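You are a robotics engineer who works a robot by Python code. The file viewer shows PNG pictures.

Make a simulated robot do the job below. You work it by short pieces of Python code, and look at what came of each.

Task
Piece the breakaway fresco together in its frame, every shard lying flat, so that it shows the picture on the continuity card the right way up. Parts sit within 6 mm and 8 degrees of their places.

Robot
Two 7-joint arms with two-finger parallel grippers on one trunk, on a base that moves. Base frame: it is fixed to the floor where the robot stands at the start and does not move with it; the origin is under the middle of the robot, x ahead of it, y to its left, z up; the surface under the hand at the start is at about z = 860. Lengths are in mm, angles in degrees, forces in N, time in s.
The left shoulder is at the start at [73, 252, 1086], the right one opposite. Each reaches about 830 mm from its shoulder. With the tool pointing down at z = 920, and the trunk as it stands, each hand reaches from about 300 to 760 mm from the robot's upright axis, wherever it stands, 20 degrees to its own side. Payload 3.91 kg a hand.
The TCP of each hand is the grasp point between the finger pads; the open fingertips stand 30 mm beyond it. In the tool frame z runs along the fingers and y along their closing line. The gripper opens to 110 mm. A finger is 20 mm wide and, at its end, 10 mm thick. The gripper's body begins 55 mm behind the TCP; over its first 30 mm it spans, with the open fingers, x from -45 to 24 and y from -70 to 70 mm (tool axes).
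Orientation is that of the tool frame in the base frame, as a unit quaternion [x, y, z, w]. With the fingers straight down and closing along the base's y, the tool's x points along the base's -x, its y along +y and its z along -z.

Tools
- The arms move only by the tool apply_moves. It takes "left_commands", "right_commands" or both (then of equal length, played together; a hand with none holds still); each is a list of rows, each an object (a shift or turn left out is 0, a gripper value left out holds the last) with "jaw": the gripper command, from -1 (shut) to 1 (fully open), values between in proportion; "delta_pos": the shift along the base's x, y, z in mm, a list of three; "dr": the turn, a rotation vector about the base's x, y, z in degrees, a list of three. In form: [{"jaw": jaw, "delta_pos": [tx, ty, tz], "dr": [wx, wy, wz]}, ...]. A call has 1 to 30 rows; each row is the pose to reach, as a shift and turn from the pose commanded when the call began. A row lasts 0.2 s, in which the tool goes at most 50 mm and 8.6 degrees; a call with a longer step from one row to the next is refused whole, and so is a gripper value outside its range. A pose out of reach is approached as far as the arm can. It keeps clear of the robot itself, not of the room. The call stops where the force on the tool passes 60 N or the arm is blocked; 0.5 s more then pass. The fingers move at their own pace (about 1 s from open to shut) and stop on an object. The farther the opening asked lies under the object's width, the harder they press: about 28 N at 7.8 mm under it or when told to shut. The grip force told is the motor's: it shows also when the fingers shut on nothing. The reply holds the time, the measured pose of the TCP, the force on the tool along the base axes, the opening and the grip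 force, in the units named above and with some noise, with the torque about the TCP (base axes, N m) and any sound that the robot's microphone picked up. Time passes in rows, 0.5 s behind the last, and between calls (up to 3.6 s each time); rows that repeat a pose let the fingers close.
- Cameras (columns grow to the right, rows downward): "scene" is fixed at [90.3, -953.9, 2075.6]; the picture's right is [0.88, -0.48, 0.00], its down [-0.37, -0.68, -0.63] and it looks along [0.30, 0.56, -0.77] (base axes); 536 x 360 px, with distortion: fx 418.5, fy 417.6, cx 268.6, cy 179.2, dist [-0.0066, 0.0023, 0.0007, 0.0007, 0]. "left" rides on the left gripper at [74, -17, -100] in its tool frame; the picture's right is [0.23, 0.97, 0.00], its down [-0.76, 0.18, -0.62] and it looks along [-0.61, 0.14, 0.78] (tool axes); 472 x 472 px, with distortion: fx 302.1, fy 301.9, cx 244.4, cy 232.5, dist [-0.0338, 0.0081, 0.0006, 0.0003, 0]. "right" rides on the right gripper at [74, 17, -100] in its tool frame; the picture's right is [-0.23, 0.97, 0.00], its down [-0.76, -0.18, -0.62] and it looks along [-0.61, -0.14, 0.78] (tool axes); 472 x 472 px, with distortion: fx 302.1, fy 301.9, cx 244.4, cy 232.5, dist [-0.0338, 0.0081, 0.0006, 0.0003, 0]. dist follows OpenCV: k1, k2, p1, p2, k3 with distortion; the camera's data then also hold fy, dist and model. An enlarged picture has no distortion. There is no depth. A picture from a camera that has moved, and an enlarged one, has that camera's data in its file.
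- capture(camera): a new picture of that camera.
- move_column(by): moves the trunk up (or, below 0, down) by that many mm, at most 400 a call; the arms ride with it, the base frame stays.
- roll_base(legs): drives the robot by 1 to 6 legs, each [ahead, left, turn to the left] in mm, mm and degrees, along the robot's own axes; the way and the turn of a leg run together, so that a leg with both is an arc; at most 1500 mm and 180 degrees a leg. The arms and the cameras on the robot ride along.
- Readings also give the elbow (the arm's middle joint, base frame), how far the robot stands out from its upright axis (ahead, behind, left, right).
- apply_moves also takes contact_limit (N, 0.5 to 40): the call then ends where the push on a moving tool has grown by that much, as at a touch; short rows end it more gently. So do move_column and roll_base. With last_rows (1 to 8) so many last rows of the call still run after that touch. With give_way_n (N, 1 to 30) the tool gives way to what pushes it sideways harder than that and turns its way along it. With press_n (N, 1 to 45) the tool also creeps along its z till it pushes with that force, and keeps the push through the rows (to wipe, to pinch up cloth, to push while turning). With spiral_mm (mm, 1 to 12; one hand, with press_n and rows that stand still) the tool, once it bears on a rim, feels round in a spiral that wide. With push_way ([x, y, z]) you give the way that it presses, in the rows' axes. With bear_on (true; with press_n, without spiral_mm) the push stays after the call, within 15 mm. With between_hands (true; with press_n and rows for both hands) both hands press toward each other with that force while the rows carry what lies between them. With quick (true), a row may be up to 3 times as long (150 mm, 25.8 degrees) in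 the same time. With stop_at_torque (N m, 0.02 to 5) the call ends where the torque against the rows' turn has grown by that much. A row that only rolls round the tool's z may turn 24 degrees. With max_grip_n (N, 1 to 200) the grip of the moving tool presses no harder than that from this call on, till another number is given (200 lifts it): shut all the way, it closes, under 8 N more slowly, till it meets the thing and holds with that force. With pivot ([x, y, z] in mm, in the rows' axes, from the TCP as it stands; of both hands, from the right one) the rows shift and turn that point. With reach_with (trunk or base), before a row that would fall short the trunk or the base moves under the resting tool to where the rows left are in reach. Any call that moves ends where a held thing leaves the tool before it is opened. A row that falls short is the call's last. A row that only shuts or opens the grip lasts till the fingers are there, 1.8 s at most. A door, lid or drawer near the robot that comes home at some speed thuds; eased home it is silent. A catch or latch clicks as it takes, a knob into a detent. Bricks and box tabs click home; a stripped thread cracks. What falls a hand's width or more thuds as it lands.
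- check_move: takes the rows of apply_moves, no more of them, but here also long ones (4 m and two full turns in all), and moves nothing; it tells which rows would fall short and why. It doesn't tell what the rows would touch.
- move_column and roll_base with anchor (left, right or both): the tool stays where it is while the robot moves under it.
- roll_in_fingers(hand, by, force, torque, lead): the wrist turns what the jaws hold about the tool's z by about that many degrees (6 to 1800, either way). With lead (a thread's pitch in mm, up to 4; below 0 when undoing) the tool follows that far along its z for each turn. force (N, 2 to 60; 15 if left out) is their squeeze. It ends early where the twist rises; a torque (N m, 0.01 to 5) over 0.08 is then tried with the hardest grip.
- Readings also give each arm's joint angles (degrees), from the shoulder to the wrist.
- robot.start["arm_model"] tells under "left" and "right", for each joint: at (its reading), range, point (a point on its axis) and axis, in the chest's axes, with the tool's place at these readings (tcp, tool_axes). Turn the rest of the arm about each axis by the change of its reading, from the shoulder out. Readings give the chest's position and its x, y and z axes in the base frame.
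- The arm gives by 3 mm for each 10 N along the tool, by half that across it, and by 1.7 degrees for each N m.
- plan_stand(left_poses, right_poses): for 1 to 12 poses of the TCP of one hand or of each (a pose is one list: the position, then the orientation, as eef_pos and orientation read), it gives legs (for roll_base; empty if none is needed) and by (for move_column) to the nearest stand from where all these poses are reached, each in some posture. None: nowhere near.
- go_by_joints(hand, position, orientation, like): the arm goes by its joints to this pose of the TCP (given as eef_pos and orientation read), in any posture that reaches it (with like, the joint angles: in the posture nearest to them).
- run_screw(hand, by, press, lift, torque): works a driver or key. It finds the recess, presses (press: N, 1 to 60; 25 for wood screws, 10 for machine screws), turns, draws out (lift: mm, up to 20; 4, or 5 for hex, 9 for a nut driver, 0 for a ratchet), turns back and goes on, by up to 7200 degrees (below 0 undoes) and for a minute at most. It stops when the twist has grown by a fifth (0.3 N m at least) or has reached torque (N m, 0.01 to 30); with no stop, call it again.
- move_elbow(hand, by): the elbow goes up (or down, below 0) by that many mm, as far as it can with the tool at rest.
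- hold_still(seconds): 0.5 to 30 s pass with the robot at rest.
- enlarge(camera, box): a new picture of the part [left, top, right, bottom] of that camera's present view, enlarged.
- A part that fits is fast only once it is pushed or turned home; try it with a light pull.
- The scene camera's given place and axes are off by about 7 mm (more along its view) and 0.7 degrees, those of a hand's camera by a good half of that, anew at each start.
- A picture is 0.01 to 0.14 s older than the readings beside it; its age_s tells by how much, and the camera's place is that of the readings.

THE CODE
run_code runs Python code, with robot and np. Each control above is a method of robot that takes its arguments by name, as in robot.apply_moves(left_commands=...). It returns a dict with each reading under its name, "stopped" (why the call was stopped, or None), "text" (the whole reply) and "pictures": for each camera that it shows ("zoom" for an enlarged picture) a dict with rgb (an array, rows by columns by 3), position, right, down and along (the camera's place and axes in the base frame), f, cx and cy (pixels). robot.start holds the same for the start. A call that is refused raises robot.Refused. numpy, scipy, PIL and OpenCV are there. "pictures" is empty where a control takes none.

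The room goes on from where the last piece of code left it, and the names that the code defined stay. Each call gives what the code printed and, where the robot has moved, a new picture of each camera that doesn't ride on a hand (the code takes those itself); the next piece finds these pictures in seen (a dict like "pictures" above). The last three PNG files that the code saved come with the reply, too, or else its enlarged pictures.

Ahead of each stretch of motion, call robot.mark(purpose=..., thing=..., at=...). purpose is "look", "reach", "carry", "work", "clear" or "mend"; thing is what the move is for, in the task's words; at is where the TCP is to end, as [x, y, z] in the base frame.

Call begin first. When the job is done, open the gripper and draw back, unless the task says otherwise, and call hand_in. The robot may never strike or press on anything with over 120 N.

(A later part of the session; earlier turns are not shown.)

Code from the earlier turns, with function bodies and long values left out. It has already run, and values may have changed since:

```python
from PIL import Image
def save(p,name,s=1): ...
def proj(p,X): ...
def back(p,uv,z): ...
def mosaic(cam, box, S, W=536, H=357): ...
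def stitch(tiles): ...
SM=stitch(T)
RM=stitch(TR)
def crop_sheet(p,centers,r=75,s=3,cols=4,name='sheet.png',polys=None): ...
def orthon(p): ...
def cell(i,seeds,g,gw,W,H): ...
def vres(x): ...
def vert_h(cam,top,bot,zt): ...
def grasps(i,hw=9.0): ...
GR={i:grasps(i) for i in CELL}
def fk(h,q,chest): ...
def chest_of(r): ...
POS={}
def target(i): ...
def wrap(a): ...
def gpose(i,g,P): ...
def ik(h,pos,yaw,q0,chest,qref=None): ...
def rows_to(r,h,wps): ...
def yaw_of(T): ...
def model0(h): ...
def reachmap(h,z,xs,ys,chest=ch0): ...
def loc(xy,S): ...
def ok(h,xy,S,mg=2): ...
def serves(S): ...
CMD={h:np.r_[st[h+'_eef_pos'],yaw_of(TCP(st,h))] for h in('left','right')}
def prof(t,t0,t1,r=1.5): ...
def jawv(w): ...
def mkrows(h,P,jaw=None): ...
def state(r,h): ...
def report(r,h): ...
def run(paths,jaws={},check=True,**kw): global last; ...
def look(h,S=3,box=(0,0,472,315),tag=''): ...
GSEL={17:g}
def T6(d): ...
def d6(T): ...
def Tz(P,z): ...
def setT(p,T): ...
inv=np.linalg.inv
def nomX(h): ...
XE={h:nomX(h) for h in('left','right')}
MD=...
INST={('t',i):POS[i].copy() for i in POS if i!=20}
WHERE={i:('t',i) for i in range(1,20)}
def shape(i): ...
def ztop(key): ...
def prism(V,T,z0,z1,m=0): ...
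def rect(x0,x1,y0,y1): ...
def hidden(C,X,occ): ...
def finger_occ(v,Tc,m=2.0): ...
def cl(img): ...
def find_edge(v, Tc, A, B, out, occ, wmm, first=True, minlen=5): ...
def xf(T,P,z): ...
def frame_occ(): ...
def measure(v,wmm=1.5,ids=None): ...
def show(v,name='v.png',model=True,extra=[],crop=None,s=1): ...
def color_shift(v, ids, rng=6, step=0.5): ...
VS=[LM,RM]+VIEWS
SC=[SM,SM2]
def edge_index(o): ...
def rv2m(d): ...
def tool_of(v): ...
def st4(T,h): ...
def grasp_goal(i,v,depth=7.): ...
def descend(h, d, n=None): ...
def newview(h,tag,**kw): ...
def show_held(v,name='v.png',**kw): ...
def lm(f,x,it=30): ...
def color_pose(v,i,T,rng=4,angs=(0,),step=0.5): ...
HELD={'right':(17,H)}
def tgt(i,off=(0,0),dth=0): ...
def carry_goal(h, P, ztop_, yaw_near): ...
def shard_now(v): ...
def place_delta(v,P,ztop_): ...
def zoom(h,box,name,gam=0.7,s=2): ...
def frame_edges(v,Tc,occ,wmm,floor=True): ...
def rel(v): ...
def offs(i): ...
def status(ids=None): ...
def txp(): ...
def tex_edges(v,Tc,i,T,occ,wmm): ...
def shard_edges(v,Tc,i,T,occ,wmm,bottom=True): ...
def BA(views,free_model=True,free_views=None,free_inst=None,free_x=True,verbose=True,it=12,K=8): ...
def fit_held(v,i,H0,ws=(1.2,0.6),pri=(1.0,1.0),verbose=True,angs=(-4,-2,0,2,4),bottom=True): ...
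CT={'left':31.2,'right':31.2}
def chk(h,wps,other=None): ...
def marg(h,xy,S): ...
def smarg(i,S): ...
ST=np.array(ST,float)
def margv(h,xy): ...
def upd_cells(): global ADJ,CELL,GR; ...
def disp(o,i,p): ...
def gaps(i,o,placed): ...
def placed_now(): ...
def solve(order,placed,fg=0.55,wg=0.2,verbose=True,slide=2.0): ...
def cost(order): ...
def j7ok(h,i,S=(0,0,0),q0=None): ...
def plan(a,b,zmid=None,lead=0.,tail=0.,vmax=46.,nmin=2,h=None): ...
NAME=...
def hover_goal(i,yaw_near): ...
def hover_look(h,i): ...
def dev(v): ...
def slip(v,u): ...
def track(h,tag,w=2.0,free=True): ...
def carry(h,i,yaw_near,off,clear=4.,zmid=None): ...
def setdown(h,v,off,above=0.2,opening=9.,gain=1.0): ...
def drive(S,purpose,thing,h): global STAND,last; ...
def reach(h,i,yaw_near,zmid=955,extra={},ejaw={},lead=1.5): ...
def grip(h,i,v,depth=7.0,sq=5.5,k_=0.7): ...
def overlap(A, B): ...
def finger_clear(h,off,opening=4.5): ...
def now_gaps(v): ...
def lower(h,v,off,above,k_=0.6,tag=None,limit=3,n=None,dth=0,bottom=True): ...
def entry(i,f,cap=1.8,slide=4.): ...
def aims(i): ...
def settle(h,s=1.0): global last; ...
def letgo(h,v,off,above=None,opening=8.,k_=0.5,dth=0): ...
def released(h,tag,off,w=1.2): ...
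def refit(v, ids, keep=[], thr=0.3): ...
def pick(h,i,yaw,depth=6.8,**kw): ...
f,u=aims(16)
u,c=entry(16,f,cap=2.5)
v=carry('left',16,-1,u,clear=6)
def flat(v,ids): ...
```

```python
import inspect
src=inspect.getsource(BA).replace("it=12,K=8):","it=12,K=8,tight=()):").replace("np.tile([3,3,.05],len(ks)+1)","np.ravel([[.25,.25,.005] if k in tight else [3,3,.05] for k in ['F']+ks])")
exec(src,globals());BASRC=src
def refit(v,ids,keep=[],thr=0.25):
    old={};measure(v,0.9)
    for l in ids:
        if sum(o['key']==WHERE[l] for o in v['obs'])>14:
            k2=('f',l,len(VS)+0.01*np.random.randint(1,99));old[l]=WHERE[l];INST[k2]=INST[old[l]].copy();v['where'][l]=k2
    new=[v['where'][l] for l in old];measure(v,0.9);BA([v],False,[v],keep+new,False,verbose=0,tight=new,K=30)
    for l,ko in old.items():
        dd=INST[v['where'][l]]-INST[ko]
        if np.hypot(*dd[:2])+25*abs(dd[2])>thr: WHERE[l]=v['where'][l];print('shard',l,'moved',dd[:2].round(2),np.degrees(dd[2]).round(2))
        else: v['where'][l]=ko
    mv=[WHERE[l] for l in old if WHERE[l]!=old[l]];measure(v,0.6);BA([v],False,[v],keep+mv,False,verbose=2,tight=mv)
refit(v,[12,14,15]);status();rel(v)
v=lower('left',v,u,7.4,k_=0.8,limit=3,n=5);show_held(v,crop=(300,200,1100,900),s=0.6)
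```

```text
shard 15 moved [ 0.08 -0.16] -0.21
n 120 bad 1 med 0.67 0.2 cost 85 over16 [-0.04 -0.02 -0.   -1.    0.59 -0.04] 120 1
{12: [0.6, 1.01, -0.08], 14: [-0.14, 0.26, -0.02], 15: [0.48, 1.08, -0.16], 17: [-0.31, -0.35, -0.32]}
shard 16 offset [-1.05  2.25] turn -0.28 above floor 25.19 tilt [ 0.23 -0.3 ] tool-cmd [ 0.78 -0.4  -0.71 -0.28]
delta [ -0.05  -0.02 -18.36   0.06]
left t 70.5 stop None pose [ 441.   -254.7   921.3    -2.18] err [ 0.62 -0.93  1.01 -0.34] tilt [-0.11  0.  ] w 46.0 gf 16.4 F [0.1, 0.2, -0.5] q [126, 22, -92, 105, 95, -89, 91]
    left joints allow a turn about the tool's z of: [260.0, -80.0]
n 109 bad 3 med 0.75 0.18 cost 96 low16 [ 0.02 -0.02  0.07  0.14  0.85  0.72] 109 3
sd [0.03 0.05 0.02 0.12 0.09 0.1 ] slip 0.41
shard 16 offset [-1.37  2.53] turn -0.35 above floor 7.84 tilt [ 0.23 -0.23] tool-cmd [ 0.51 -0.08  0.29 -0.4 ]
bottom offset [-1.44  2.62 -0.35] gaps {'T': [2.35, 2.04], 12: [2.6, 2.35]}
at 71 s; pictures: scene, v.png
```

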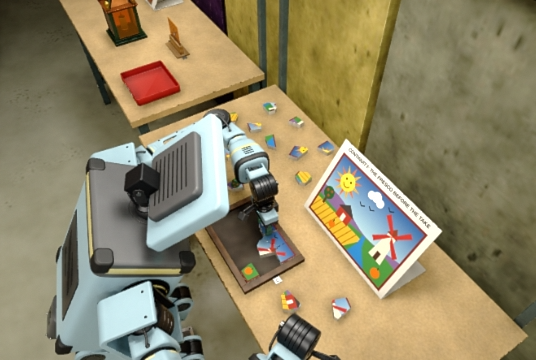

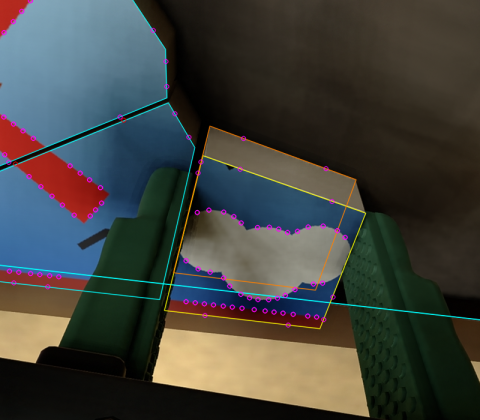

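```python
v=letgo('left',v,(0.35,-0.2),7.3,k_=0.2);show(v,crop=(100,100,1200,900),s=0.6);status()
```

```text
delta [ 2.   -2.74 -0.48  0.27]
left t 72.4 stop None pose [ 442.2  -256.8   919.9    -1.72] err [-0.18 -0.29  0.09 -0.15] tilt [0. 0.] w 53.9 gf 0.0 F [0.2, 0.5, -0.2] q [126, 21, -92, 104, 94, -89, 91]
    left joints allow a turn about the tool's z of: [260.0, -80.0]
shard 14 moved [0.17 1.05] 0.11
shard 15 moved [0.09 0.81] 0.15
n 106 bad 1 med 0.73 0.2 cost 76 rel16 [-0.17  0.14 -0.09 -0.94  1.07  0.53] 106 1
dev [ 0.79  0.75 -0.45 -0.05]
{16: [-6.11, 1.25, 0.29]}
gaps {'T': [6.71, 6.97], 12: [0.26, 0.61]}
{12: [0.6, 1.01, -0.08], 14: [0.09, 1.35, 0.12], 15: [0.62, 1.93, -0.0], 16: [-6.11, 1.25, 0.29], 17: [-0.31, -0.35, -0.32]}
at 72 s; pictures: scene, v.png
```

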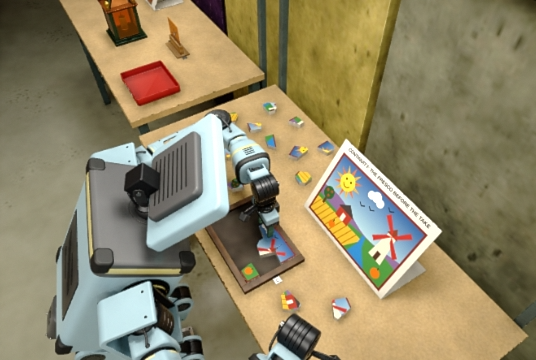

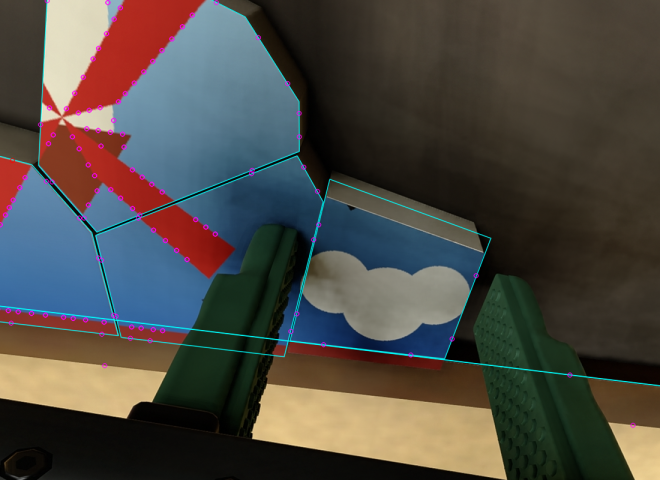

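```python
prev=VS[-2]
for l in(14,15): WHERE[l]=prev['where'][l];v['where'][l]=WHERE[l]
def relfit(v,i,off,prev):
    k=WHERE[i];INST[k]=tgt(i,off);v['Tc']=v['T']@XE[v['hand']];v['Tc'][:3,3]+=(tool_of(prev)[:3,3]-prev['T'][:3,3])
    others=[j for j,kk in WHERE.items() if kk is not None and kk[0]=='f' and j!=i]
    if others:
        d,e,n=color_shift(v,others,rng=2.5,step=0.25)
        if n>400 and e<0.2: v['Tc'][:2,3]-=d
    v['skip']=(i,);measure(v,1.0);BA([v],False,[v],[],False,verbose=0,K=20);v['skip']=()
    T,e=color_pose(v,i,Tz(INST[k],ztop(k)),rng=4,angs=(-2,-1,0,1,2),step=0.25);INST[k]=np.r_[T[:2,3],np.arctan2(T[1,0],T[0,0])];print('colour',offs(i).round(2),round(float(e),3))
    measure(v,1.0);BA([v],False,[v],[k],False,verbose=0,K=30);refit(v,others,[k])
    print('dev',dev(v).round(2));pl=placed_now();print(i,pl[i].round(2),'gaps',gaps(i,pl[i],pl));flat(v,[i])
def released(h,tag,off):
    i,H=HELD[h];HELD[h]=None;WHERE[i]=('f',i,len(VS));v=newview(h,tag);prev=[u for u in VS if u['hand']==h][-1]
    relfit(v,i,off,prev);VS.append(v);return v
relfit(v,16,(0.35,-0.2),prev);status();show(v,crop=(100,100,1200,900),s=0.8)
```

```text
colour [-1.9 -0.2  0. ] 0.084
shard 14 moved [0.17 1.04] 0.08
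shard 15 moved [0.11 0.87] 0.08
n 151 bad 1 med 0.69 0.19 cost 85 rel16 [-0.07  0.07 -0.02 -1.03  1.11  0.74] 151 1
dev [ 0.88  0.79 -0.66 -0.12]
16 [-1.51  0.65  0.18] gaps {'T': [2.16, 2.31], 12: [0.42, 0.66]}
16 n 48 tilt [0.37 0.23] turn 0.2 shift [-0.05 -0.02  0.11] res 0.12
{12: [0.6, 1.01, -0.08], 14: [0.08, 1.34, 0.1], 15: [0.64, 1.99, -0.08], 16: [-1.51, 0.65, 0.18], 17: [-0.31, -0.35, -0.32]}
at 72 s; pictures: v.png
```

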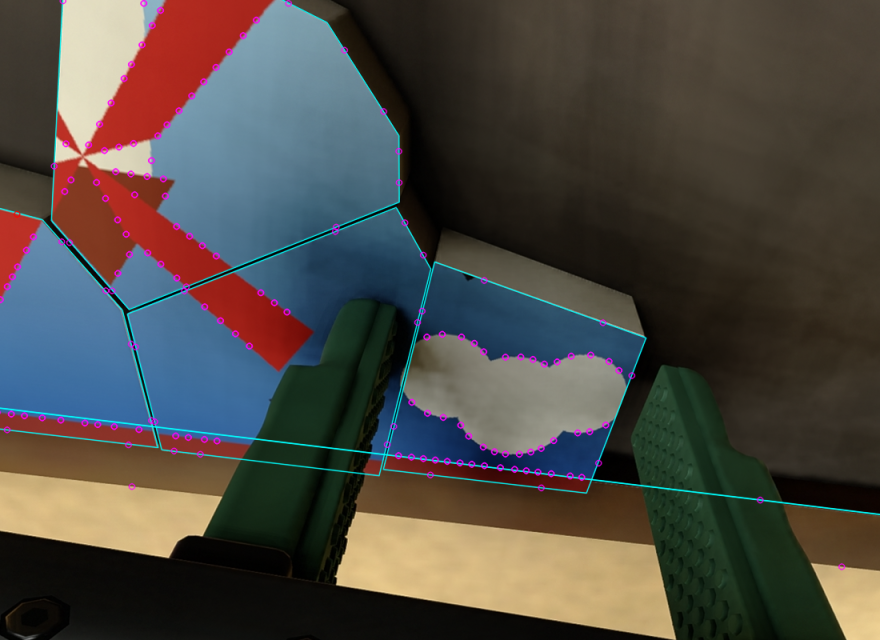

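```python
def refit(v,ids,keep=[],thr=0.25,loose=()):
    old={};measure(v,0.9)
    for l in ids:
        if sum(o['key']==WHERE[l] for o in v['obs'])>14 or l in loose:
            k2=('f',l,len(VS)+0.0001*np.random.randint(1,9999));old[l]=WHERE[l];INST[k2]=INST[old[l]].copy();v['where'][l]=k2
    new=[v['where'][l] for l in old]
    for w in(1.3,0.8):
        measure(v,w);BA([v],False,[v],keep+new,False,verbose=0,tight=[v['where'][l] for l in old if l not in loose],K=30)
    for l,ko in old.items():
        dd=INST[v['where'][l]]-INST[ko]
        if np.hypot(*dd[:2])+25*abs(dd[2])>thr and sum(o['key']==v['where'][l] for o in v['obs'])>10: WHERE[l]=v['where'][l];print('shard',l,'moved',dd[:2].round(2),np.degrees(dd[2]).round(2))
        else: v['where'][l]=ko
    mv=[WHERE[l] for l in old if WHERE[l]!=old[l]];measure(v,0.6);BA([v],False,[v],keep+mv,False,verbose=2,tight=mv)
def relfit(v,i,off,prev):
    k=WHERE[i];INST[k]=tgt(i,off);v['Tc']=v['T']@XE[v['hand']];v['Tc'][:3,3]+=(tool_of(prev)[:3,3]-prev['T'][:3,3])
    others=[j for j,kk in WHERE.items() if kk is not None and kk[0]=='f' and j!=i];nb=[l for l,*_ in ADJ[i] if l in others]
    v['skip']=(i,*nb);measure(v,1.5);BA([v],False,[v],[],False,verbose=0,K=20);v['skip']=()
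    T,e=color_pose(v,i,Tz(INST[k],ztop(k)),rng=4,angs=(-2,-1,0,1,2),step=0.25);INST[k]=np.r_[T[:2,3],np.arctan2(T[1,0],T[0,0])]
    refit(v,others,[k],loose=nb)
    print('dev',dev(v).round(2));pl=placed_now();print(i,pl[i].round(2),'colour',round(float(e),3),'gaps',gaps(i,pl[i],pl));flat(v,[i])
for l in(12,14,15): WHERE[l]=prev['where'][l];v['where'][l]=WHERE[l]
relfit(v,16,(0.35,-0.2),prev);status()
z=robot.enlarge(camera='scene',box=[120,90,270,190])['pictures']['zoom'];save(z,'z.png',1.5)
print(proj(setT(z,SM['Tc']),[[320,330,880],[250,430,880],[400,430,880]])*1.5)
```

```text
shard 12 moved [-0.14 -1.02] -0.02
n 151 bad 1 med 0.7 0.19 cost 86 rel16 [ 0.    0.03  0.1  -1.07  0.15  0.83] 151 1
dev [ 0.89 -0.17 -0.75 -0.24]
16 [-1.59 -0.37  0.1 ] colour 0.084 gaps {'T': [2.28, 2.37], 12: [0.41, 0.66]}
16 n 48 tilt [0.3 0.2] turn 0.15 shift [ 0.01 -0.01  0.02] res 0.12
{12: [0.46, -0.0, -0.16], 14: [-0.14, 0.26, -0.02], 15: [0.48, 1.08, -0.16], 16: [-1.59, -0.37, 0.1], 17: [-0.31, -0.35, -0.32]}
[[286.77953148 253.34050954]
 [159.87604321 205.40032009]
 [338.56008439 144.91691098]]
at 72 s; pictures: z.png
```

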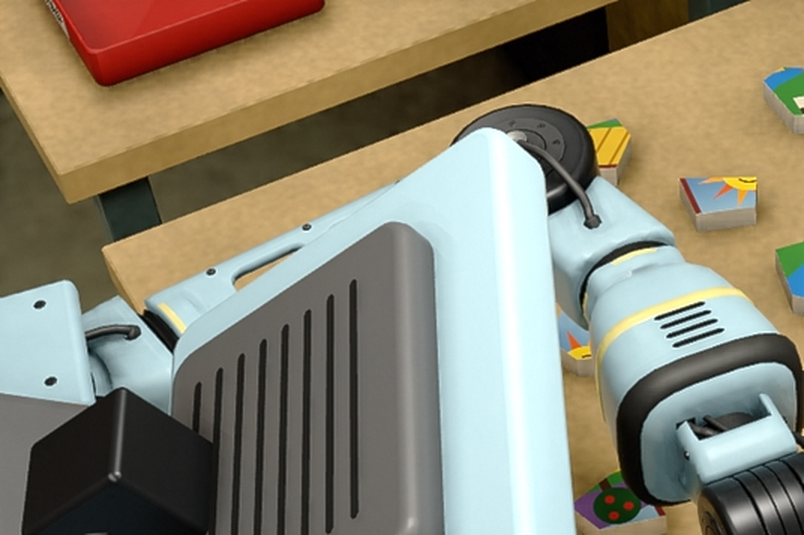

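```python
goal=np.array([335,320,1010,10.]);robot.mark(purpose='reach',thing=NAME[20],at=goal[:3].tolist())
P=plan(CMD['left'],goal,zmid=1010,lead=1.5,h='left');print(len(P))
r=run({'left':P},{'left':[None,None]+[76]*(len(P)-2)})
if r: v=newview('left','find20');show(v,s=0.8)
```

```text
16
left t 76.0 stop None pose [ 333.5   317.8  1009.7     9.76] err [-1.5  -2.2  -0.3  -0.24] tilt [-0.11 -0.01] w 76.3 gf 0.1 F [0.9, 0.2, 0.2] q [112, 116, -65, 114, 101, -105, 20]
    left joints allow a turn about the tool's z of: [190.0, -150.0]
at 76 s; pictures: scene, v.png
```

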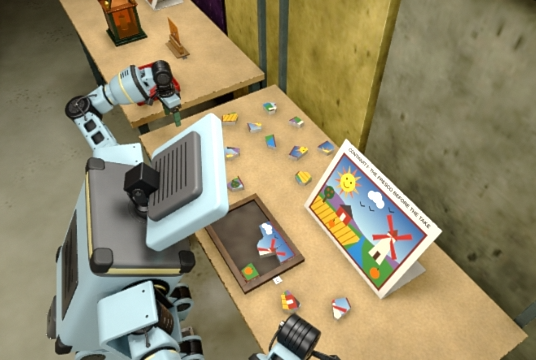

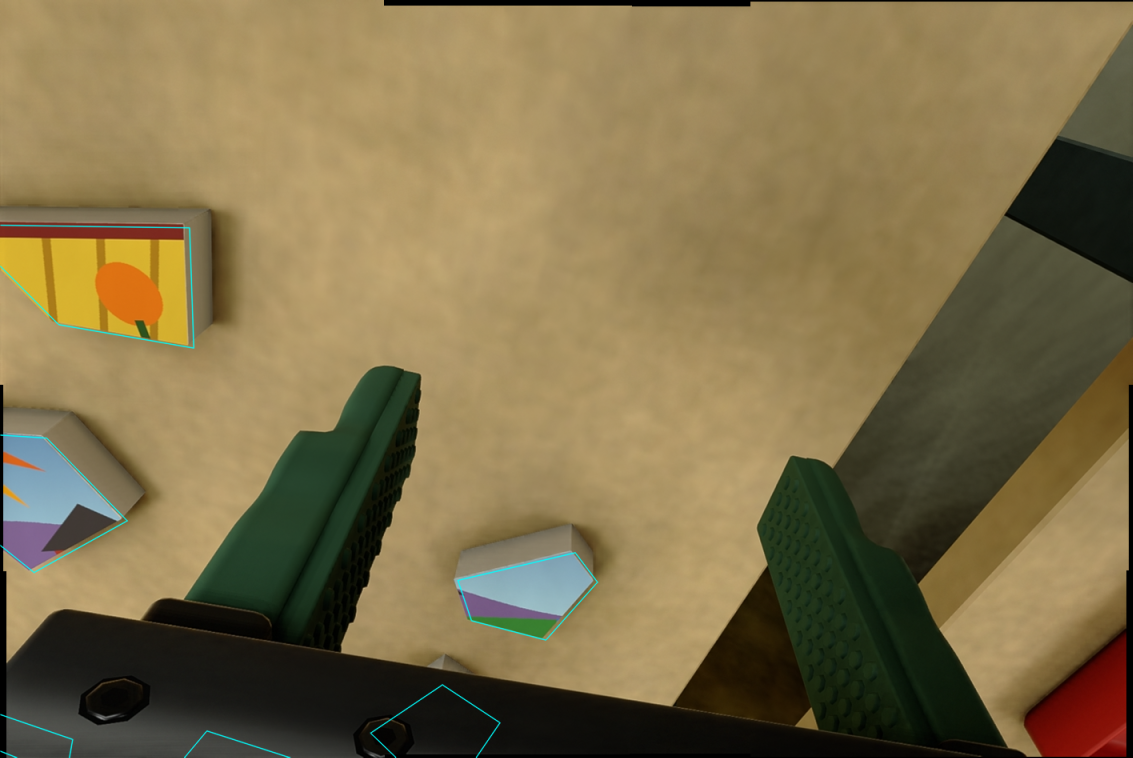

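```python
vf=v
A=orthon(stitch(mosaic('scene',[0,0,536,360],3)));save(A,'A.png');print(A['rgb'].shape)
vr=look('right',S=2,box=(0,0,472,315),tag='park');save(vr,'vr.png')
```

```text
(1083, 1610, 3)
at 76 s; pictures: A.png, vr.png
```

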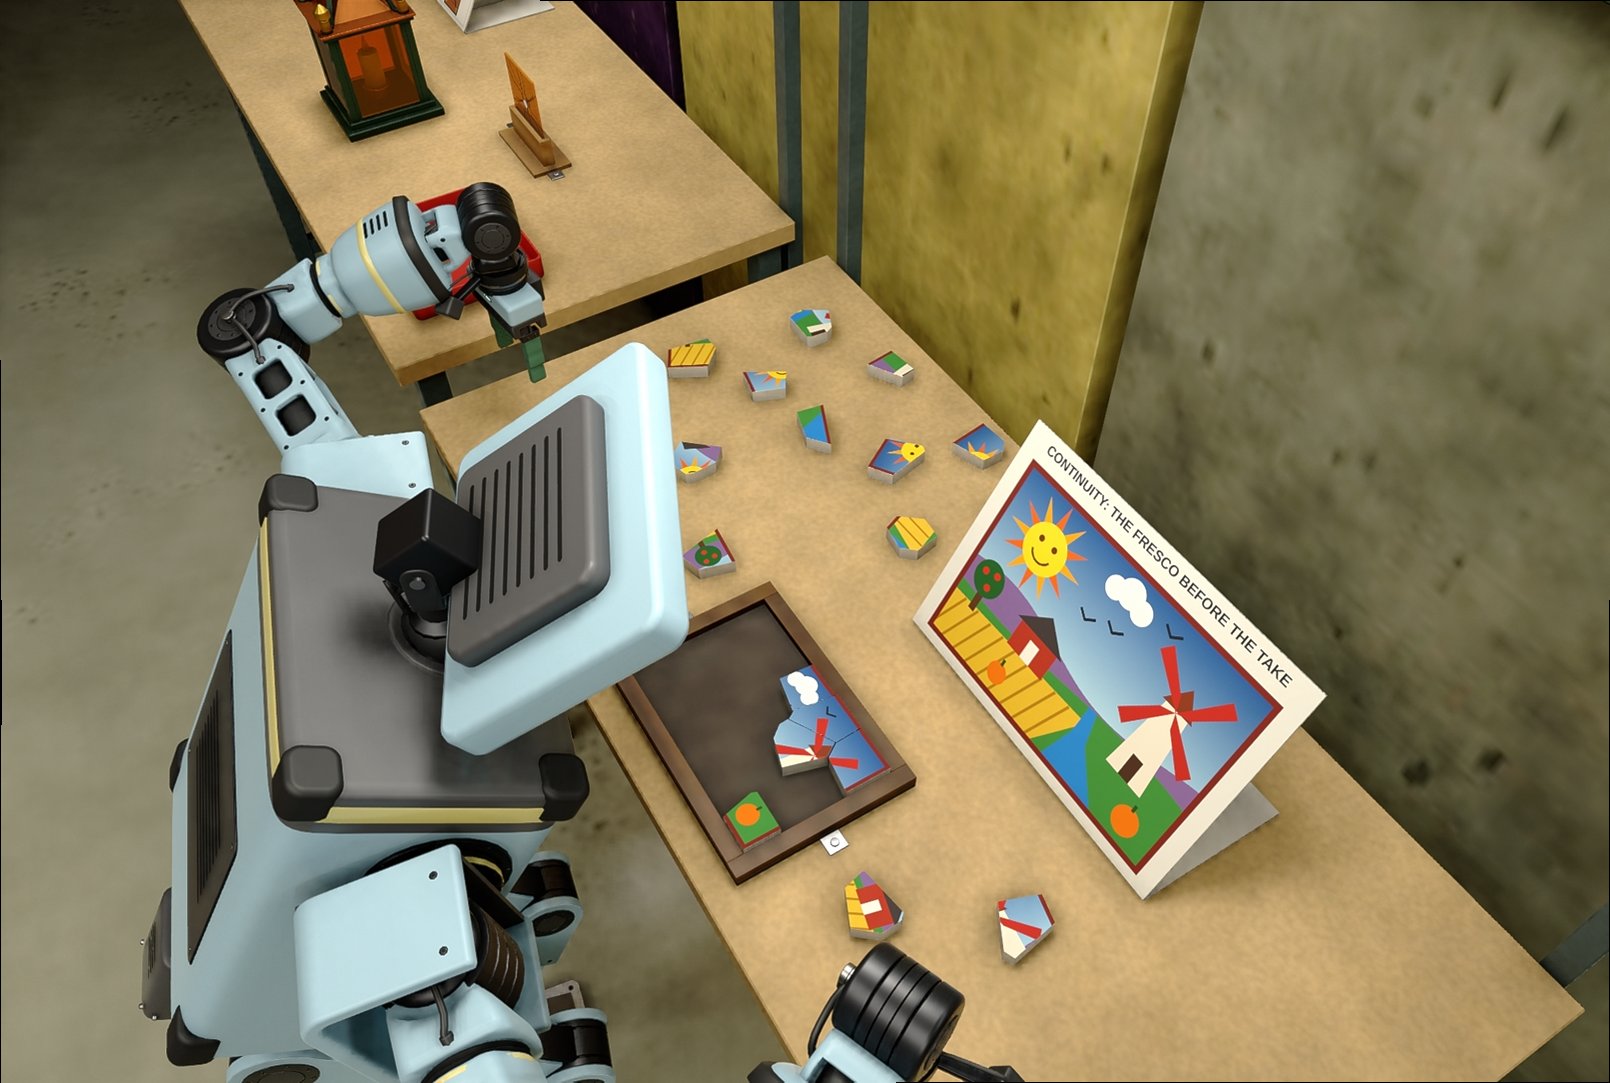

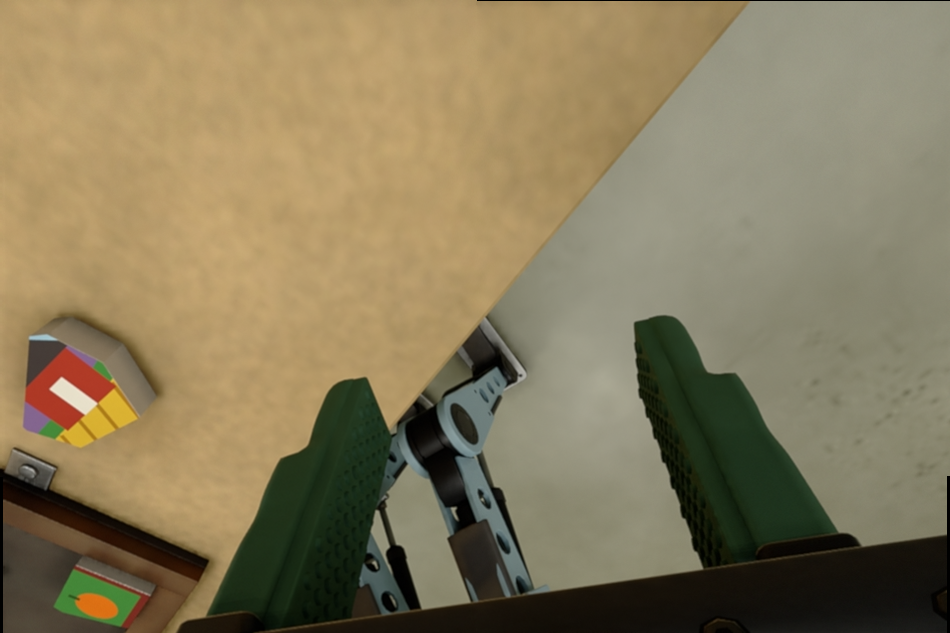

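```python
crop_sheet(RM,[(1265,1120)],70,4,1,'a.png')
print(back(setT(RM,RM['Tc']),[(1243,1146),(1262,1133),(1280,1135),(1284,1141)],MD['ztab']).round(0))
S_=setT(SM,SM['Tc']);print('card feet',back(S_,[(862,727),(1324,1288),(1596,1113)],MD['ztab']).round(0))
print('card left back',back(setT(RM,RM['Tc']),[(1018,905),(1103,1168)],MD['ztab']).round(0))
d,e,n=color_shift(vf,[9,11]);vf['Tc'][:2,3]-=d;measure(vf,1.5);BA([vf],False,[vf],[],False,verbose=0);measure(vf,0.7);VS.append(vf);BA(VS+SC,verbose=1,it=6)
POS[20]=np.array([825,-135,0.])
for i in range(1,20):
    if WHERE[i] and WHERE[i][0]=='t': POS[i]=INST['t',i].copy()
for hs in(('left',),('right',)):
  MG={i:np.max([np.minimum(margv(h,POS[i]),margv(h,tgt(i))) for h in hs],0) for i in range(1,21)}
  for grp in([1,2,3,4,20],[1,2,3,4,20,9],[1,2,3,4,20,9,10]):
    m=np.min([MG[i] for i in grp],0);b=np.argsort(-m)[:4];print(hs,grp,[(ST[k].tolist(),round(m[k])) for k in b],{i:round(MG[i][b[0]]) for i in(1,2,3,4,20,9,10,5,6)})
```

```text
[[ 798. -137.  860.]
 [ 790. -127.  860.]
 [ 793. -118.  860.]
 [ 798. -117.  860.]]
card feet [[ 619. -218.  860.]
 [ 643. -638.  860.]
 [ 833. -627.  860.]]
card left back [[ 620. -219.  860.]
 [ 799. -210.  860.]]
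n 3035 bad 2 med 0.4 0.15 cost 1069 {'g': '0.56±0.01', 'W': '279.44±0.23', 'H': '184.32±0.16', 'iw': '279.69±0.23', 'ih': '184.88±0.15', 'rim': '20.05±0.03', 'ztab': '859.96±0.33', 'th': '19.87±0.05', 'zrim': '879.18±0.32', 'zfl': '868.00±0.32', 'th_': '184.42±0.15', 'tw': '279.68±0.23', 'ox': '0.05±0.01', 'oy': '0.03±0.02'} fr [ 383.59 -260.  ] 3.11
XE [[-0.19, -0.17, -0.37, 73.48, -19.54, -99.55], [-0.21, -0.02, -0.31, 73.92, 14.42, -97.12]] fing 4.1

('left',) [1, 2, 3, 4, 20] [([30.0, -100.0, -40.0], 23), ([40.0, -130.0, -35.0], 23), ([30.0, -110.0, -40.0], 22), ([40.0, -120.0, -35.0], 20)] {1: 46, 2: 42, 3: 25, 4: 29, 20: 23, 9: 92, 10: 14, 5: 56, 6: 84}
('left',) [1, 2, 3, 4, 20, 9] [([30.0, -100.0, -40.0], 23), ([40.0, -130.0, -35.0], 23), ([30.0, -110.0, -40.0], 22), ([40.0, -120.0, -35.0], 20)] {1: 46, 2: 42, 3: 25, 4: 29, 20: 23, 9: 92, 10: 14, 5: 56, 6: 84}
('left',) [1, 2, 3, 4, 20, 9, 10] [([40.0, -130.0, -35.0], 22), ([50.0, -150.0, -30.0], 18), ([40.0, -120.0, -35.0], 18), ([30.0, -110.0, -40.0], 18)] {1: 38, 2: 36, 3: 23, 4: 23, 20: 23, 9: 78, 10: 22, 5: 35, 6: 58}
('right',) [1, 2, 3, 4, 20] [([30.0, 190.0, 40.0], 24), ([40.0, 200.0, 35.0], 23), ([30.0, 200.0, 40.0], 21), ([30.0, 180.0, 40.0], 20)] {1: 45, 2: 41, 3: 26, 4: 27, 20: 24, 9: 90, 10: 15, 5: 69, 6: 121}
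('right',) [1, 2, 3, 4, 20, 9] [([30.0, 190.0, 40.0], 24), ([40.0, 200.0, 35.0], 23), ([30.0, 200.0, 40.0], 21), ([30.0, 180.0, 40.0], 20)] {1: 45, 2: 41, 3: 26, 4: 27, 20: 24, 9: 90, 10: 15, 5: 69, 6: 121}
('right',) [1, 2, 3, 4, 20, 9, 10] [([40.0, 200.0, 35.0], 22), ([30.0, 180.0, 40.0], 19), ([20.0, 170.0, 40.0], 17), ([40.0, 190.0, 35.0], 17)] {1: 38, 2: 36, 3: 23, 4: 24, 20: 23, 9: 83, 10: 22, 5: 62, 6: 114}
at 76 s; pictures: a.png
```

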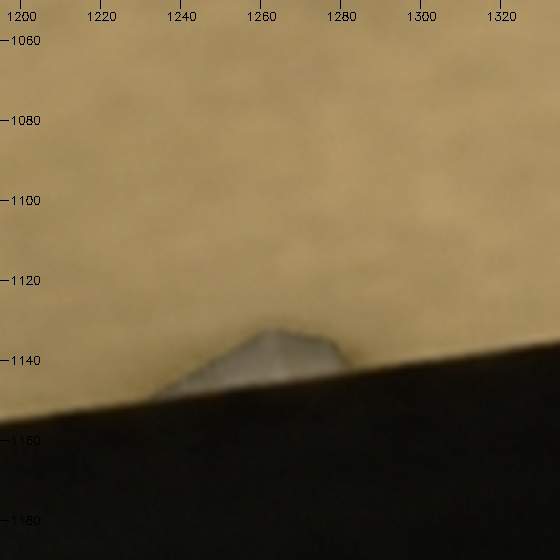

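```python
upd_cells();pl=placed_now();pl[16]=np.array([0.4,-0.3,0])
for o in([8,13,7,11,6,5,19,18,20,10,9,2,1,4,3],[8,13,7,11,6,5,19,18,20,4,3,10,2,1,9],[8,13,7,11,6,5,19,18,20,4,3,10,2,9,1],[8,13,7,11,6,5,19,18,20,10,4,3,9,2,1],[8,13,7,11,6,5,19,18,20,9,2,1,4,3,10]): print(solve(o,pl)[1])
ORD=[8,13,7,11,6,5,19,18,20,4,3,10,2,9,1]
def aims(i,cap=2.2):
    pl=placed_now()
    if WHERE.get(20) is None and i!=20: pl[16]=np.array([0.4,-0.3,0])
    R,_=solve(ORD,pl);f=R[i]['f'];u,c=entry(i,f,cap);print('final',f.round(2),gaps(i,np.r_[f,0],placed_now()),'entry',u.round(2),round(c,2));return f,u
GSEL[8]=GR[8][0]
u=pick('left',8,48,zmid=None,lead=0)
```

```text
8:1.90 13:1.90 7:1.90 11:1.90 6:1.90 5:1.90 19:1.50 18:1.40 20:1.74 10:1.33 9:1.34 2:1.31 1:1.40 4:1.40 3:1.05
165.19138509313552
8:1.90 13:1.90 7:1.90 11:1.90 6:1.90 5:1.90 19:1.50 18:1.40 20:1.73 4:1.48 3:1.07 10:1.31 2:1.32 1:1.40 9:1.34
165.35092454941855
8:1.90 13:1.90 7:1.90 11:1.90 6:1.90 5:1.90 19:1.50 18:1.40 20:1.74 4:1.46 3:1.05 10:1.32 2:1.32 9:1.35 1:1.40
165.3479931234461
8:1.90 13:1.90 7:1.90 11:1.90 6:1.90 5:1.90 19:1.50 18:1.40 20:1.74 10:1.33 4:1.40 3:1.05 9:1.34 2:1.31 1:1.40
165.19138509313552
8:1.90 13:1.90 7:1.90 11:1.90 6:1.90 5:1.90 19:1.50 18:1.40 20:1.74 9:1.35 2:1.32 1:1.40 4:1.46 3:1.05 10:1.32
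165.34799312344606
rows 7
left t 77.9 stop None pose [573.2 333.1 933.   47.8] err [-0.79 -0.11 -1.83 -0.03] tilt [0. 0.] w 85.8 gf 0.0 F [-0.6, 0.2, 0.5] q [105, 73, -61, 64, 79, -101, 47]
    left joints allow a turn about the tool's z of: [220.0, -120.0]
colour shift [-0.9  0.4] 0.035
n 3221 bad 3 med 0.4 0.16 cost 1175 {'g': '0.56±0.01', 'W': '279.48±0.22', 'H': '184.34±0.15', 'iw': '279.70±0.22', 'ih': '184.89±0.14', 'rim': '20.05±0.03', 'ztab': '859.97±0.33', 'th': '19.86±0.04', 'zrim': '879.19±0.32', 'zfl': '868.01±0.32', 'th_': '184.42±0.14', 'tw': '279.68±0.22', 'ox': '0.06±0.01', 'oy': '0.01±0.01'} fr [ 383.58 -260.  ] 3.12
XE [[-0.19, -0.15, -0.38, 73.5, -19.59, -99.57], [-0.21, -0.01, -0.31, 73.92, 14.4, -97.14]] fing 4.1

[-0.08  0.05 -0.04  0.28 -0.69 -0.13] 186 0
dev [-0.47 -0.78 -1.7   0.02] delta [-1.000e-01  1.900e-01 -3.043e+01  1.000e-02]
left t 79.7 stop None pose [575.3 332.6 904.7  47.8] err [ 1.42 -0.8   0.3  -0.04] tilt [0. 0.] w 65.4 gf 17.0 F [0.2, -0.3, 0.9] q [101, 73, -61, 64, 80, -97, 48]
    left joints allow a turn about the tool's z of: [220.0, -120.0]
held 8 n 126 edge res [0.7 0.5 1.  0.4 0.4 0.5] tex 0.18 change [-0.14 -0.06 -0.11 -0.25 -1.91  0.07] depth 5.13 xy [-0.51 -3.94] tilt [0.1  0.12]
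true depth 6.34 expected w 66.0 grasp pt in tool [-0.02  0.01]
at 80 s; pictures: scene, b.png
```

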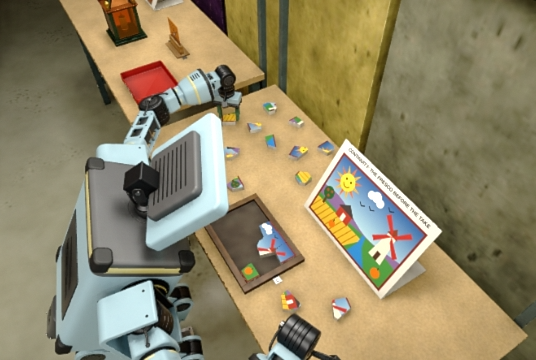

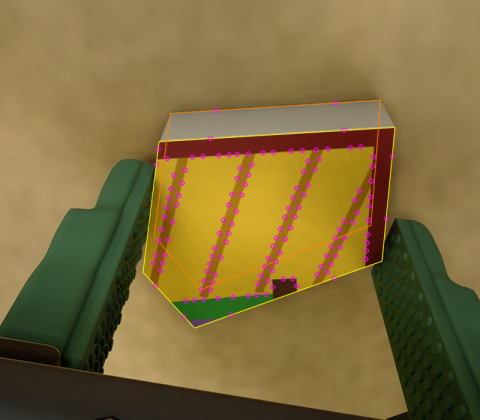

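```python
def bring(h,i,yaw,cap=2.2,clear=6,f=None):
    f0,u=aims(i,cap);f=f0 if f is None else np.array(f,float);fc={**finger_clear(h,u),**finger_clear(h,f)};dp=CT[h]-(XE[h]@HELD[h][1])[2,3]
    above=dp+1.1 if fc else 2.5;print('fingers',fc,'depth',round(dp,2),'above',round(above,1))
    v=carry(h,i,yaw,u,clear=clear)
    if v: now_gaps(v)
    return v,f,u,above
v,f,u,above=bring('left',8,-14)
if v and np.abs(dev(v)).max()<3.2 and not any(o['bad'] for o in v['obs']):
    v=lower('left',v,u,above,k_=0.8,limit=3,n=5)
show_held(v,s=0.6)
```

```text
8:1.90 13:1.90 7:1.90 11:1.90 6:1.90 5:1.90 19:1.50 18:1.40 20:1.74 4:1.47 3:1.05 10:1.31 2:1.32 9:1.35 1:1.40
final [-0.5   0.34] {'L': [0.34, 0.34], 'B': [0.34, 0.34]} entry [ 1.36 -1.52] 2.2
fingers {} depth 6.34 above 2.5
rows 17
left t 83.4 stop None pose [ 315.8  -156.4   929.1   -13.89] err [ 0.89  0.53 -0.81 -0.08] tilt [-0.01 -0.11] w 65.4 gf 17.0 F [0.1, -0.1, -0.4] q [114, 35, -76, 139, 94, -100, 100]
    left joints allow a turn about the tool's z of: [270.0, -70.0]
code23:144: RuntimeWarning: Mean of empty slice.
  e=np.abs(ch(col)-ch(c)).sum(-1).mean(1);b=e.argmin();return D[b],e[b],len(X)
numpy/_core/_methods.py:136: RuntimeWarning: invalid value encountered in divide
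  ret = um.true_divide(
n 26 bad 0 med 0.5 0.22 cost 20 over8 [-0.07  0.02  0.01  0.51 -0.61 -0.55] 26 0
sd [0.12 0.13 0.02 0.32 0.33 0.5 ] slip 0.34
shard 8 offset [ 1.59 -1.49] turn -0.08 above floor 16.92 tilt [-0.05  0.18] tool-cmd [ 0.24  0.06 -0.26 -0.09]
bottom offset [ 1.61 -1.55 -0.08] gaps {'L': [2.25, 2.19], 'B': [2.5, 2.41]}
delta [ -0.05   0.05 -14.62   0.02]
left t 84.9 stop None pose [ 316.   -156.1   916.1   -13.89] err [ 1.14  0.78  0.81 -0.09] tilt [-0.13 -0.1 ] w 65.4 gf 16.8 F [0.6, 0.1, -0.6] q [112, 36, -78, 139, 91, -100, 99]
    left joints allow a turn about the tool's z of: [270.0, -70.0]
n 11 bad 0 med 0.44 0.18 cost 12 low8 [-0.2   0.04 -0.03  0.56 -0.37  0.68] 11 0
sd [0.12 0.13 0.02 0.31 0.31 0.48] slip 0.5
shard 8 offset [ 1.79 -0.89] turn -0.04 above floor 2.68 tilt [0.05 0.03] tool-cmd [ 0.5   0.55  0.14 -0.06]
bottom offset [ 1.78 -0.9  -0.04] gaps {'L': [1.59, 1.56], 'B': [2.64, 2.6]}
at 85 s; pictures: scene, v.png
```

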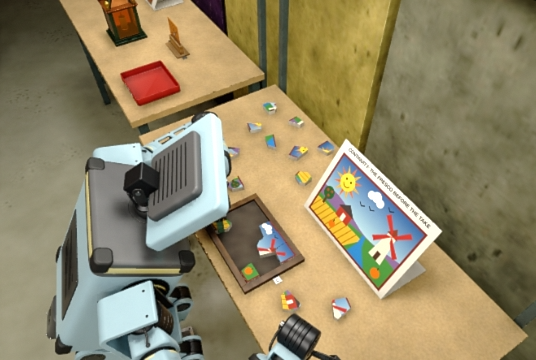

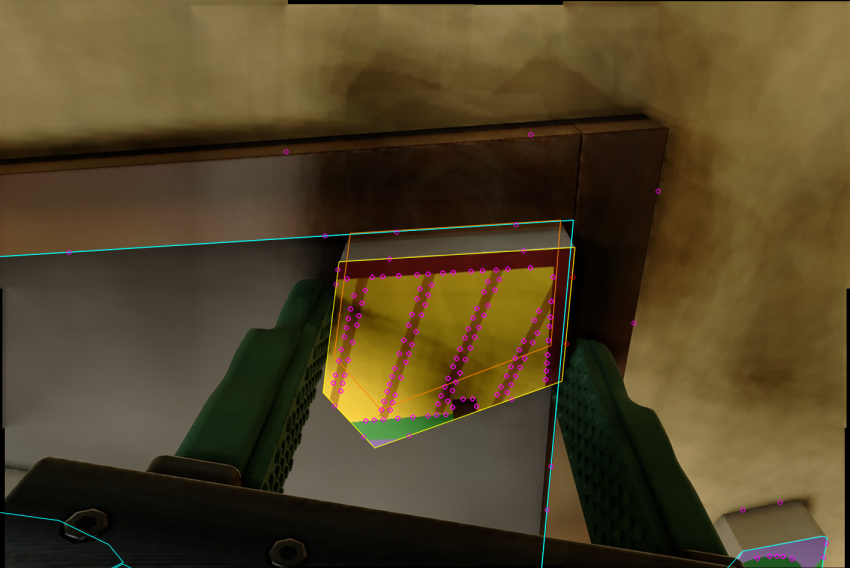

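```python
import warnings;warnings.filterwarnings('ignore')
v=letgo('left',v,(-0.6,0.45),0.1,k_=0.3);show(v,crop=(200,100,1200,900),s=0.6)
```

```text
delta [-2.31  1.38 -2.54  0.03]
left t 86.7 stop None pose [ 312.9  -156.    912.8   -13.89] err [ 0.35 -0.5   0.05 -0.12] tilt [-0.01 -0.11] w 73.5 gf 0.1 F [-0.2, 0.0, -0.3] q [112, 36, -78, 140, 91, -100, 100]
    left joints allow a turn about the tool's z of: [270.0, -70.0]
n 132 bad 0 med 0.29 0.15 cost 72 rel8 [ 0.01  0.09 -0.06  0.54 -0.1  -0.7 ] 132 0
dev [-0.2  -0.47  0.76 -0.06]
8 [-0.61 -0.51 -0.  ] colour 0.062 gaps {'L': [1.19, 1.19], 'B': [0.23, 0.23]}
8 n 125 tilt [-0.06 -0.01] turn -0.02 shift [ 0.01  0.   -0.02] res 0.17
at 87 s; pictures: scene, v.png
```

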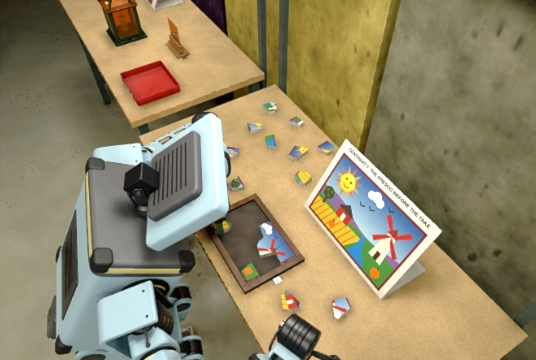

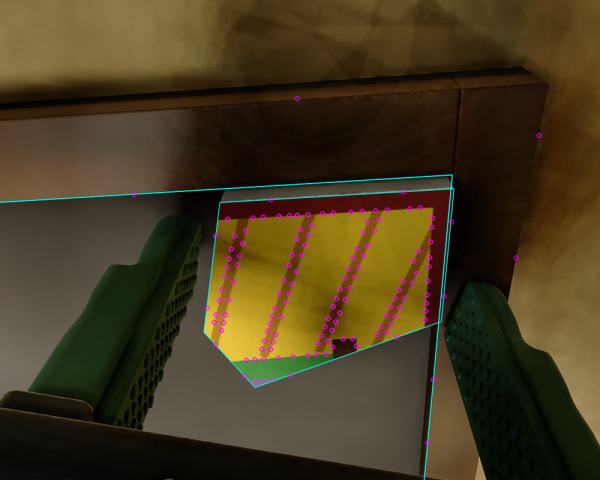

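```python
ORD=[11,13,7,6,5,19,18,20,4,3,10,2,9,1]
GSEL[11]=GR[11][0]
def okview(v): return v and np.abs(dev(v)).max()<3.5 and sum(o['bad'] for o in v['obs'])<=max(1,len(v['obs'])//25) and len(v['obs'])>=6
u=pick('left',11,5)
if u:
    v,f,u,above=bring('left',11,-14)
    if okview(v): v=lower('left',v,u,above,k_=0.8,limit=3,n=5)
    show_held(v,s=0.6)
```

```text
rows 11
left t 89.4 stop None pose [381.5  160.8  935.6    5.04] err [-3.06 -1.72  0.77 -0.35] tilt [-0.01  0.11] w 87.2 gf 0.0 F [0.5, -0.2, -0.1] q [111, 98, -73, 131, 96, -94, 48]
    left joints allow a turn about the tool's z of: [220.0, -120.0]
colour shift [-0.9 -0.4] 0.049
n 3483 bad 3 med 0.41 0.16 cost 1307 {'g': '0.56±0.01', 'W': '279.44±0.21', 'H': '184.31±0.14', 'iw': '279.71±0.21', 'ih': '184.86±0.14', 'rim': '20.06±0.03', 'ztab': '859.98±0.32', 'th': '19.87±0.04', 'zrim': '879.20±0.31', 'zfl': '868.02±0.31', 'th_': '184.40±0.14', 'tw': '279.63±0.21', 'ox': '0.06±0.01', 'oy': '0.00±0.01'} fr [ 383.62 -259.95] 3.13
XE [[-0.18, -0.13, -0.37, 73.49, -19.68, -99.62], [-0.21, -0.01, -0.32, 73.91, 14.39, -97.14]] fing 4.2

[-0.07  0.15 -0.04 -0.59 -0.17 -0.17] 93 0
dev [-2.46 -1.84  0.94 -0.31] delta [  0.23   0.15 -30.68   0.05]
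left t 91.6 stop None pose [386.8  161.3  904.3    5.04] err [ 2.01 -1.37  0.15 -0.4 ] tilt [-0.01  0.11] w 66.2 gf 16.7 F [0.1, 0.6, -0.2] q [107, 98, -76, 130, 92, -89, 48]
    left joints allow a turn about the tool's z of: [220.0, -120.0]
held 11 n 68 edge res [0.6 0.9 0.2 0.5 0.8] tex 0.12 change [-0.02  0.01 -0.07  0.94 -1.83 -0.17] depth 5.27 xy [-5.46  6.53] tilt [-0.    0.14]
true depth 6.48 expected w 67.1 grasp pt in tool [ 1.   -0.04]
11:1.90 13:1.90 7:1.90 6:1.90 5:1.90 19:1.49 18:1.40 20:1.58 4:1.79 3:1.35 10:1.29 2:1.32 9:1.11 1:1.40
final [-0.58 -0.  ] {'B': [0.26, 0.26], 8: [0.65, 0.66]} entry [ 1.36 -2.21] 2.2
fingers {(1, 8): np.float64(-13.5)} depth 6.48 above 7.6
rows 13
left t 94.6 stop None pose [ 301.7  -224.6   937.9   -14.25] err [ 1.29 -0.92 -0.58 -0.07] tilt [0.01 0.11] w 66.2 gf 17.2 F [0.6, -0.6, 0.0] q [118, 21, -79, 131, 95, -100, 106]
    left joints allow a turn about the tool's z of: [270.0, -70.0]
n 101 bad 0 med 0.62 0.2 cost 67 over11 [-0.03  0.1  -0.01  0.35 -0.05  0.35] 101 0
sd [0.03 0.07 0.02 0.16 0.16 0.14] slip 0.33
shard 11 offset [ 2.23 -3.08] turn -0.06 above floor 24.94 tilt [ 0.11 -0.03] tool-cmd [ 0.94 -0.88 -0.93 -0.06]
bottom offset [ 2.19 -3.06 -0.06] gaps {'B': [3.07, 2.99], 8: [2.79, 2.75]}
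delta [-1.300e-01  1.000e-01 -1.811e+01  1.000e-02]
left t 96.0 stop None pose [ 299.8  -224.2   920.1   -14.25] err [-0.48 -0.62 -0.27 -0.08] tilt [0.01 0.11] w 66.2 gf 16.9 F [0.4, -0.4, -0.6] q [116, 21, -81, 132, 92, -99, 106]
    left joints allow a turn about the tool's z of: [270.0, -60.0]
n 90 bad 0 med 0.48 0.19 cost 53 low11 [-0.01  0.21 -0.05 -0.55 -0.5  -0.43] 90 0
sd [0.04 0.08 0.03 0.18 0.18 0.17] slip 0.34
shard 11 offset [ 1.03 -3.26] turn -0.02 above floor 7.91 tilt [ 0.22 -0.05] tool-cmd [-0.07 -1.24  0.16 -0.03]
bottom offset [ 0.95 -3.24 -0.02] gaps {'B': [1.8, 1.78], 8: [3.31, 3.3]}
at 96 s; pictures: scene, b.png, v.png
```

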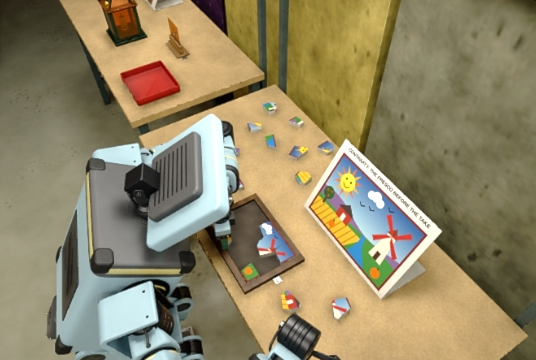

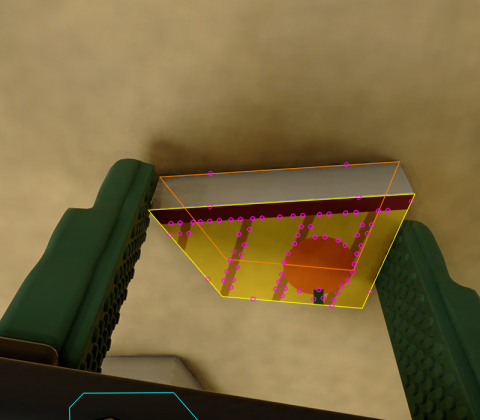

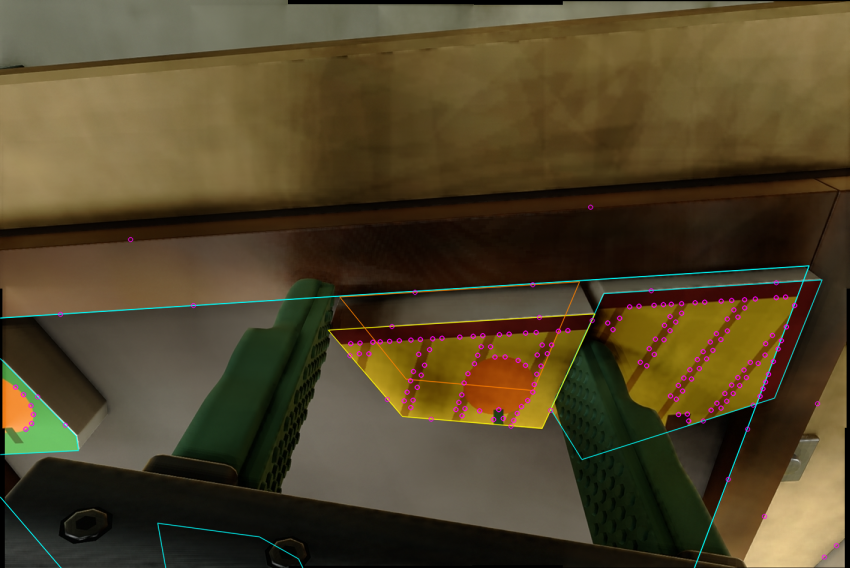

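```python
v=letgo('left',v,(-0.35,1.2),7.5,k_=0.2);show(v,crop=(200,100,1400,900),s=0.5);status()
```

```text
delta [-1.59  4.12 -0.38  0.01]
left t 97.7 stop None pose [ 298.8  -219.2   920.9   -14.25] err [ 0.11  0.26  0.91 -0.09] tilt [0.01 0.11] w 74.5 gf 0.1 F [-0.6, -0.3, -0.6] q [116, 22, -81, 133, 92, -99, 106]
    left joints allow a turn about the tool's z of: [270.0, -60.0]
shard 8 moved [0.29 1.01] -0.02
n 146 bad 0 med 0.32 0.17 cost 71 rel11 [ 0.01  0.2  -0.07 -0.4  -0.02  0.56] 146 0
dev [ 0.49  0.14  0.34 -0.03]
11 [-0.7   0.26 -0.04] colour 0.061 gaps {'B': [0.16, 0.11], 8: [1.48, 1.48]}
11 n 67 tilt [ 0.16 -0.08] turn 0.07 shift [ 0.06 -0.01 -0.1 ] res 0.18
{8: [-0.27, 0.51, -0.04], 11: [-0.7, 0.26, -0.04], 12: [0.49, -0.05, -0.11], 14: [-0.12, 0.28, -0.01], 15: [0.49, 0.97, -0.09], 16: [-1.58, -0.43, 0.14], 17: [-0.32, -0.36, -0.34]}
at 98 s; pictures: scene, v.png
```

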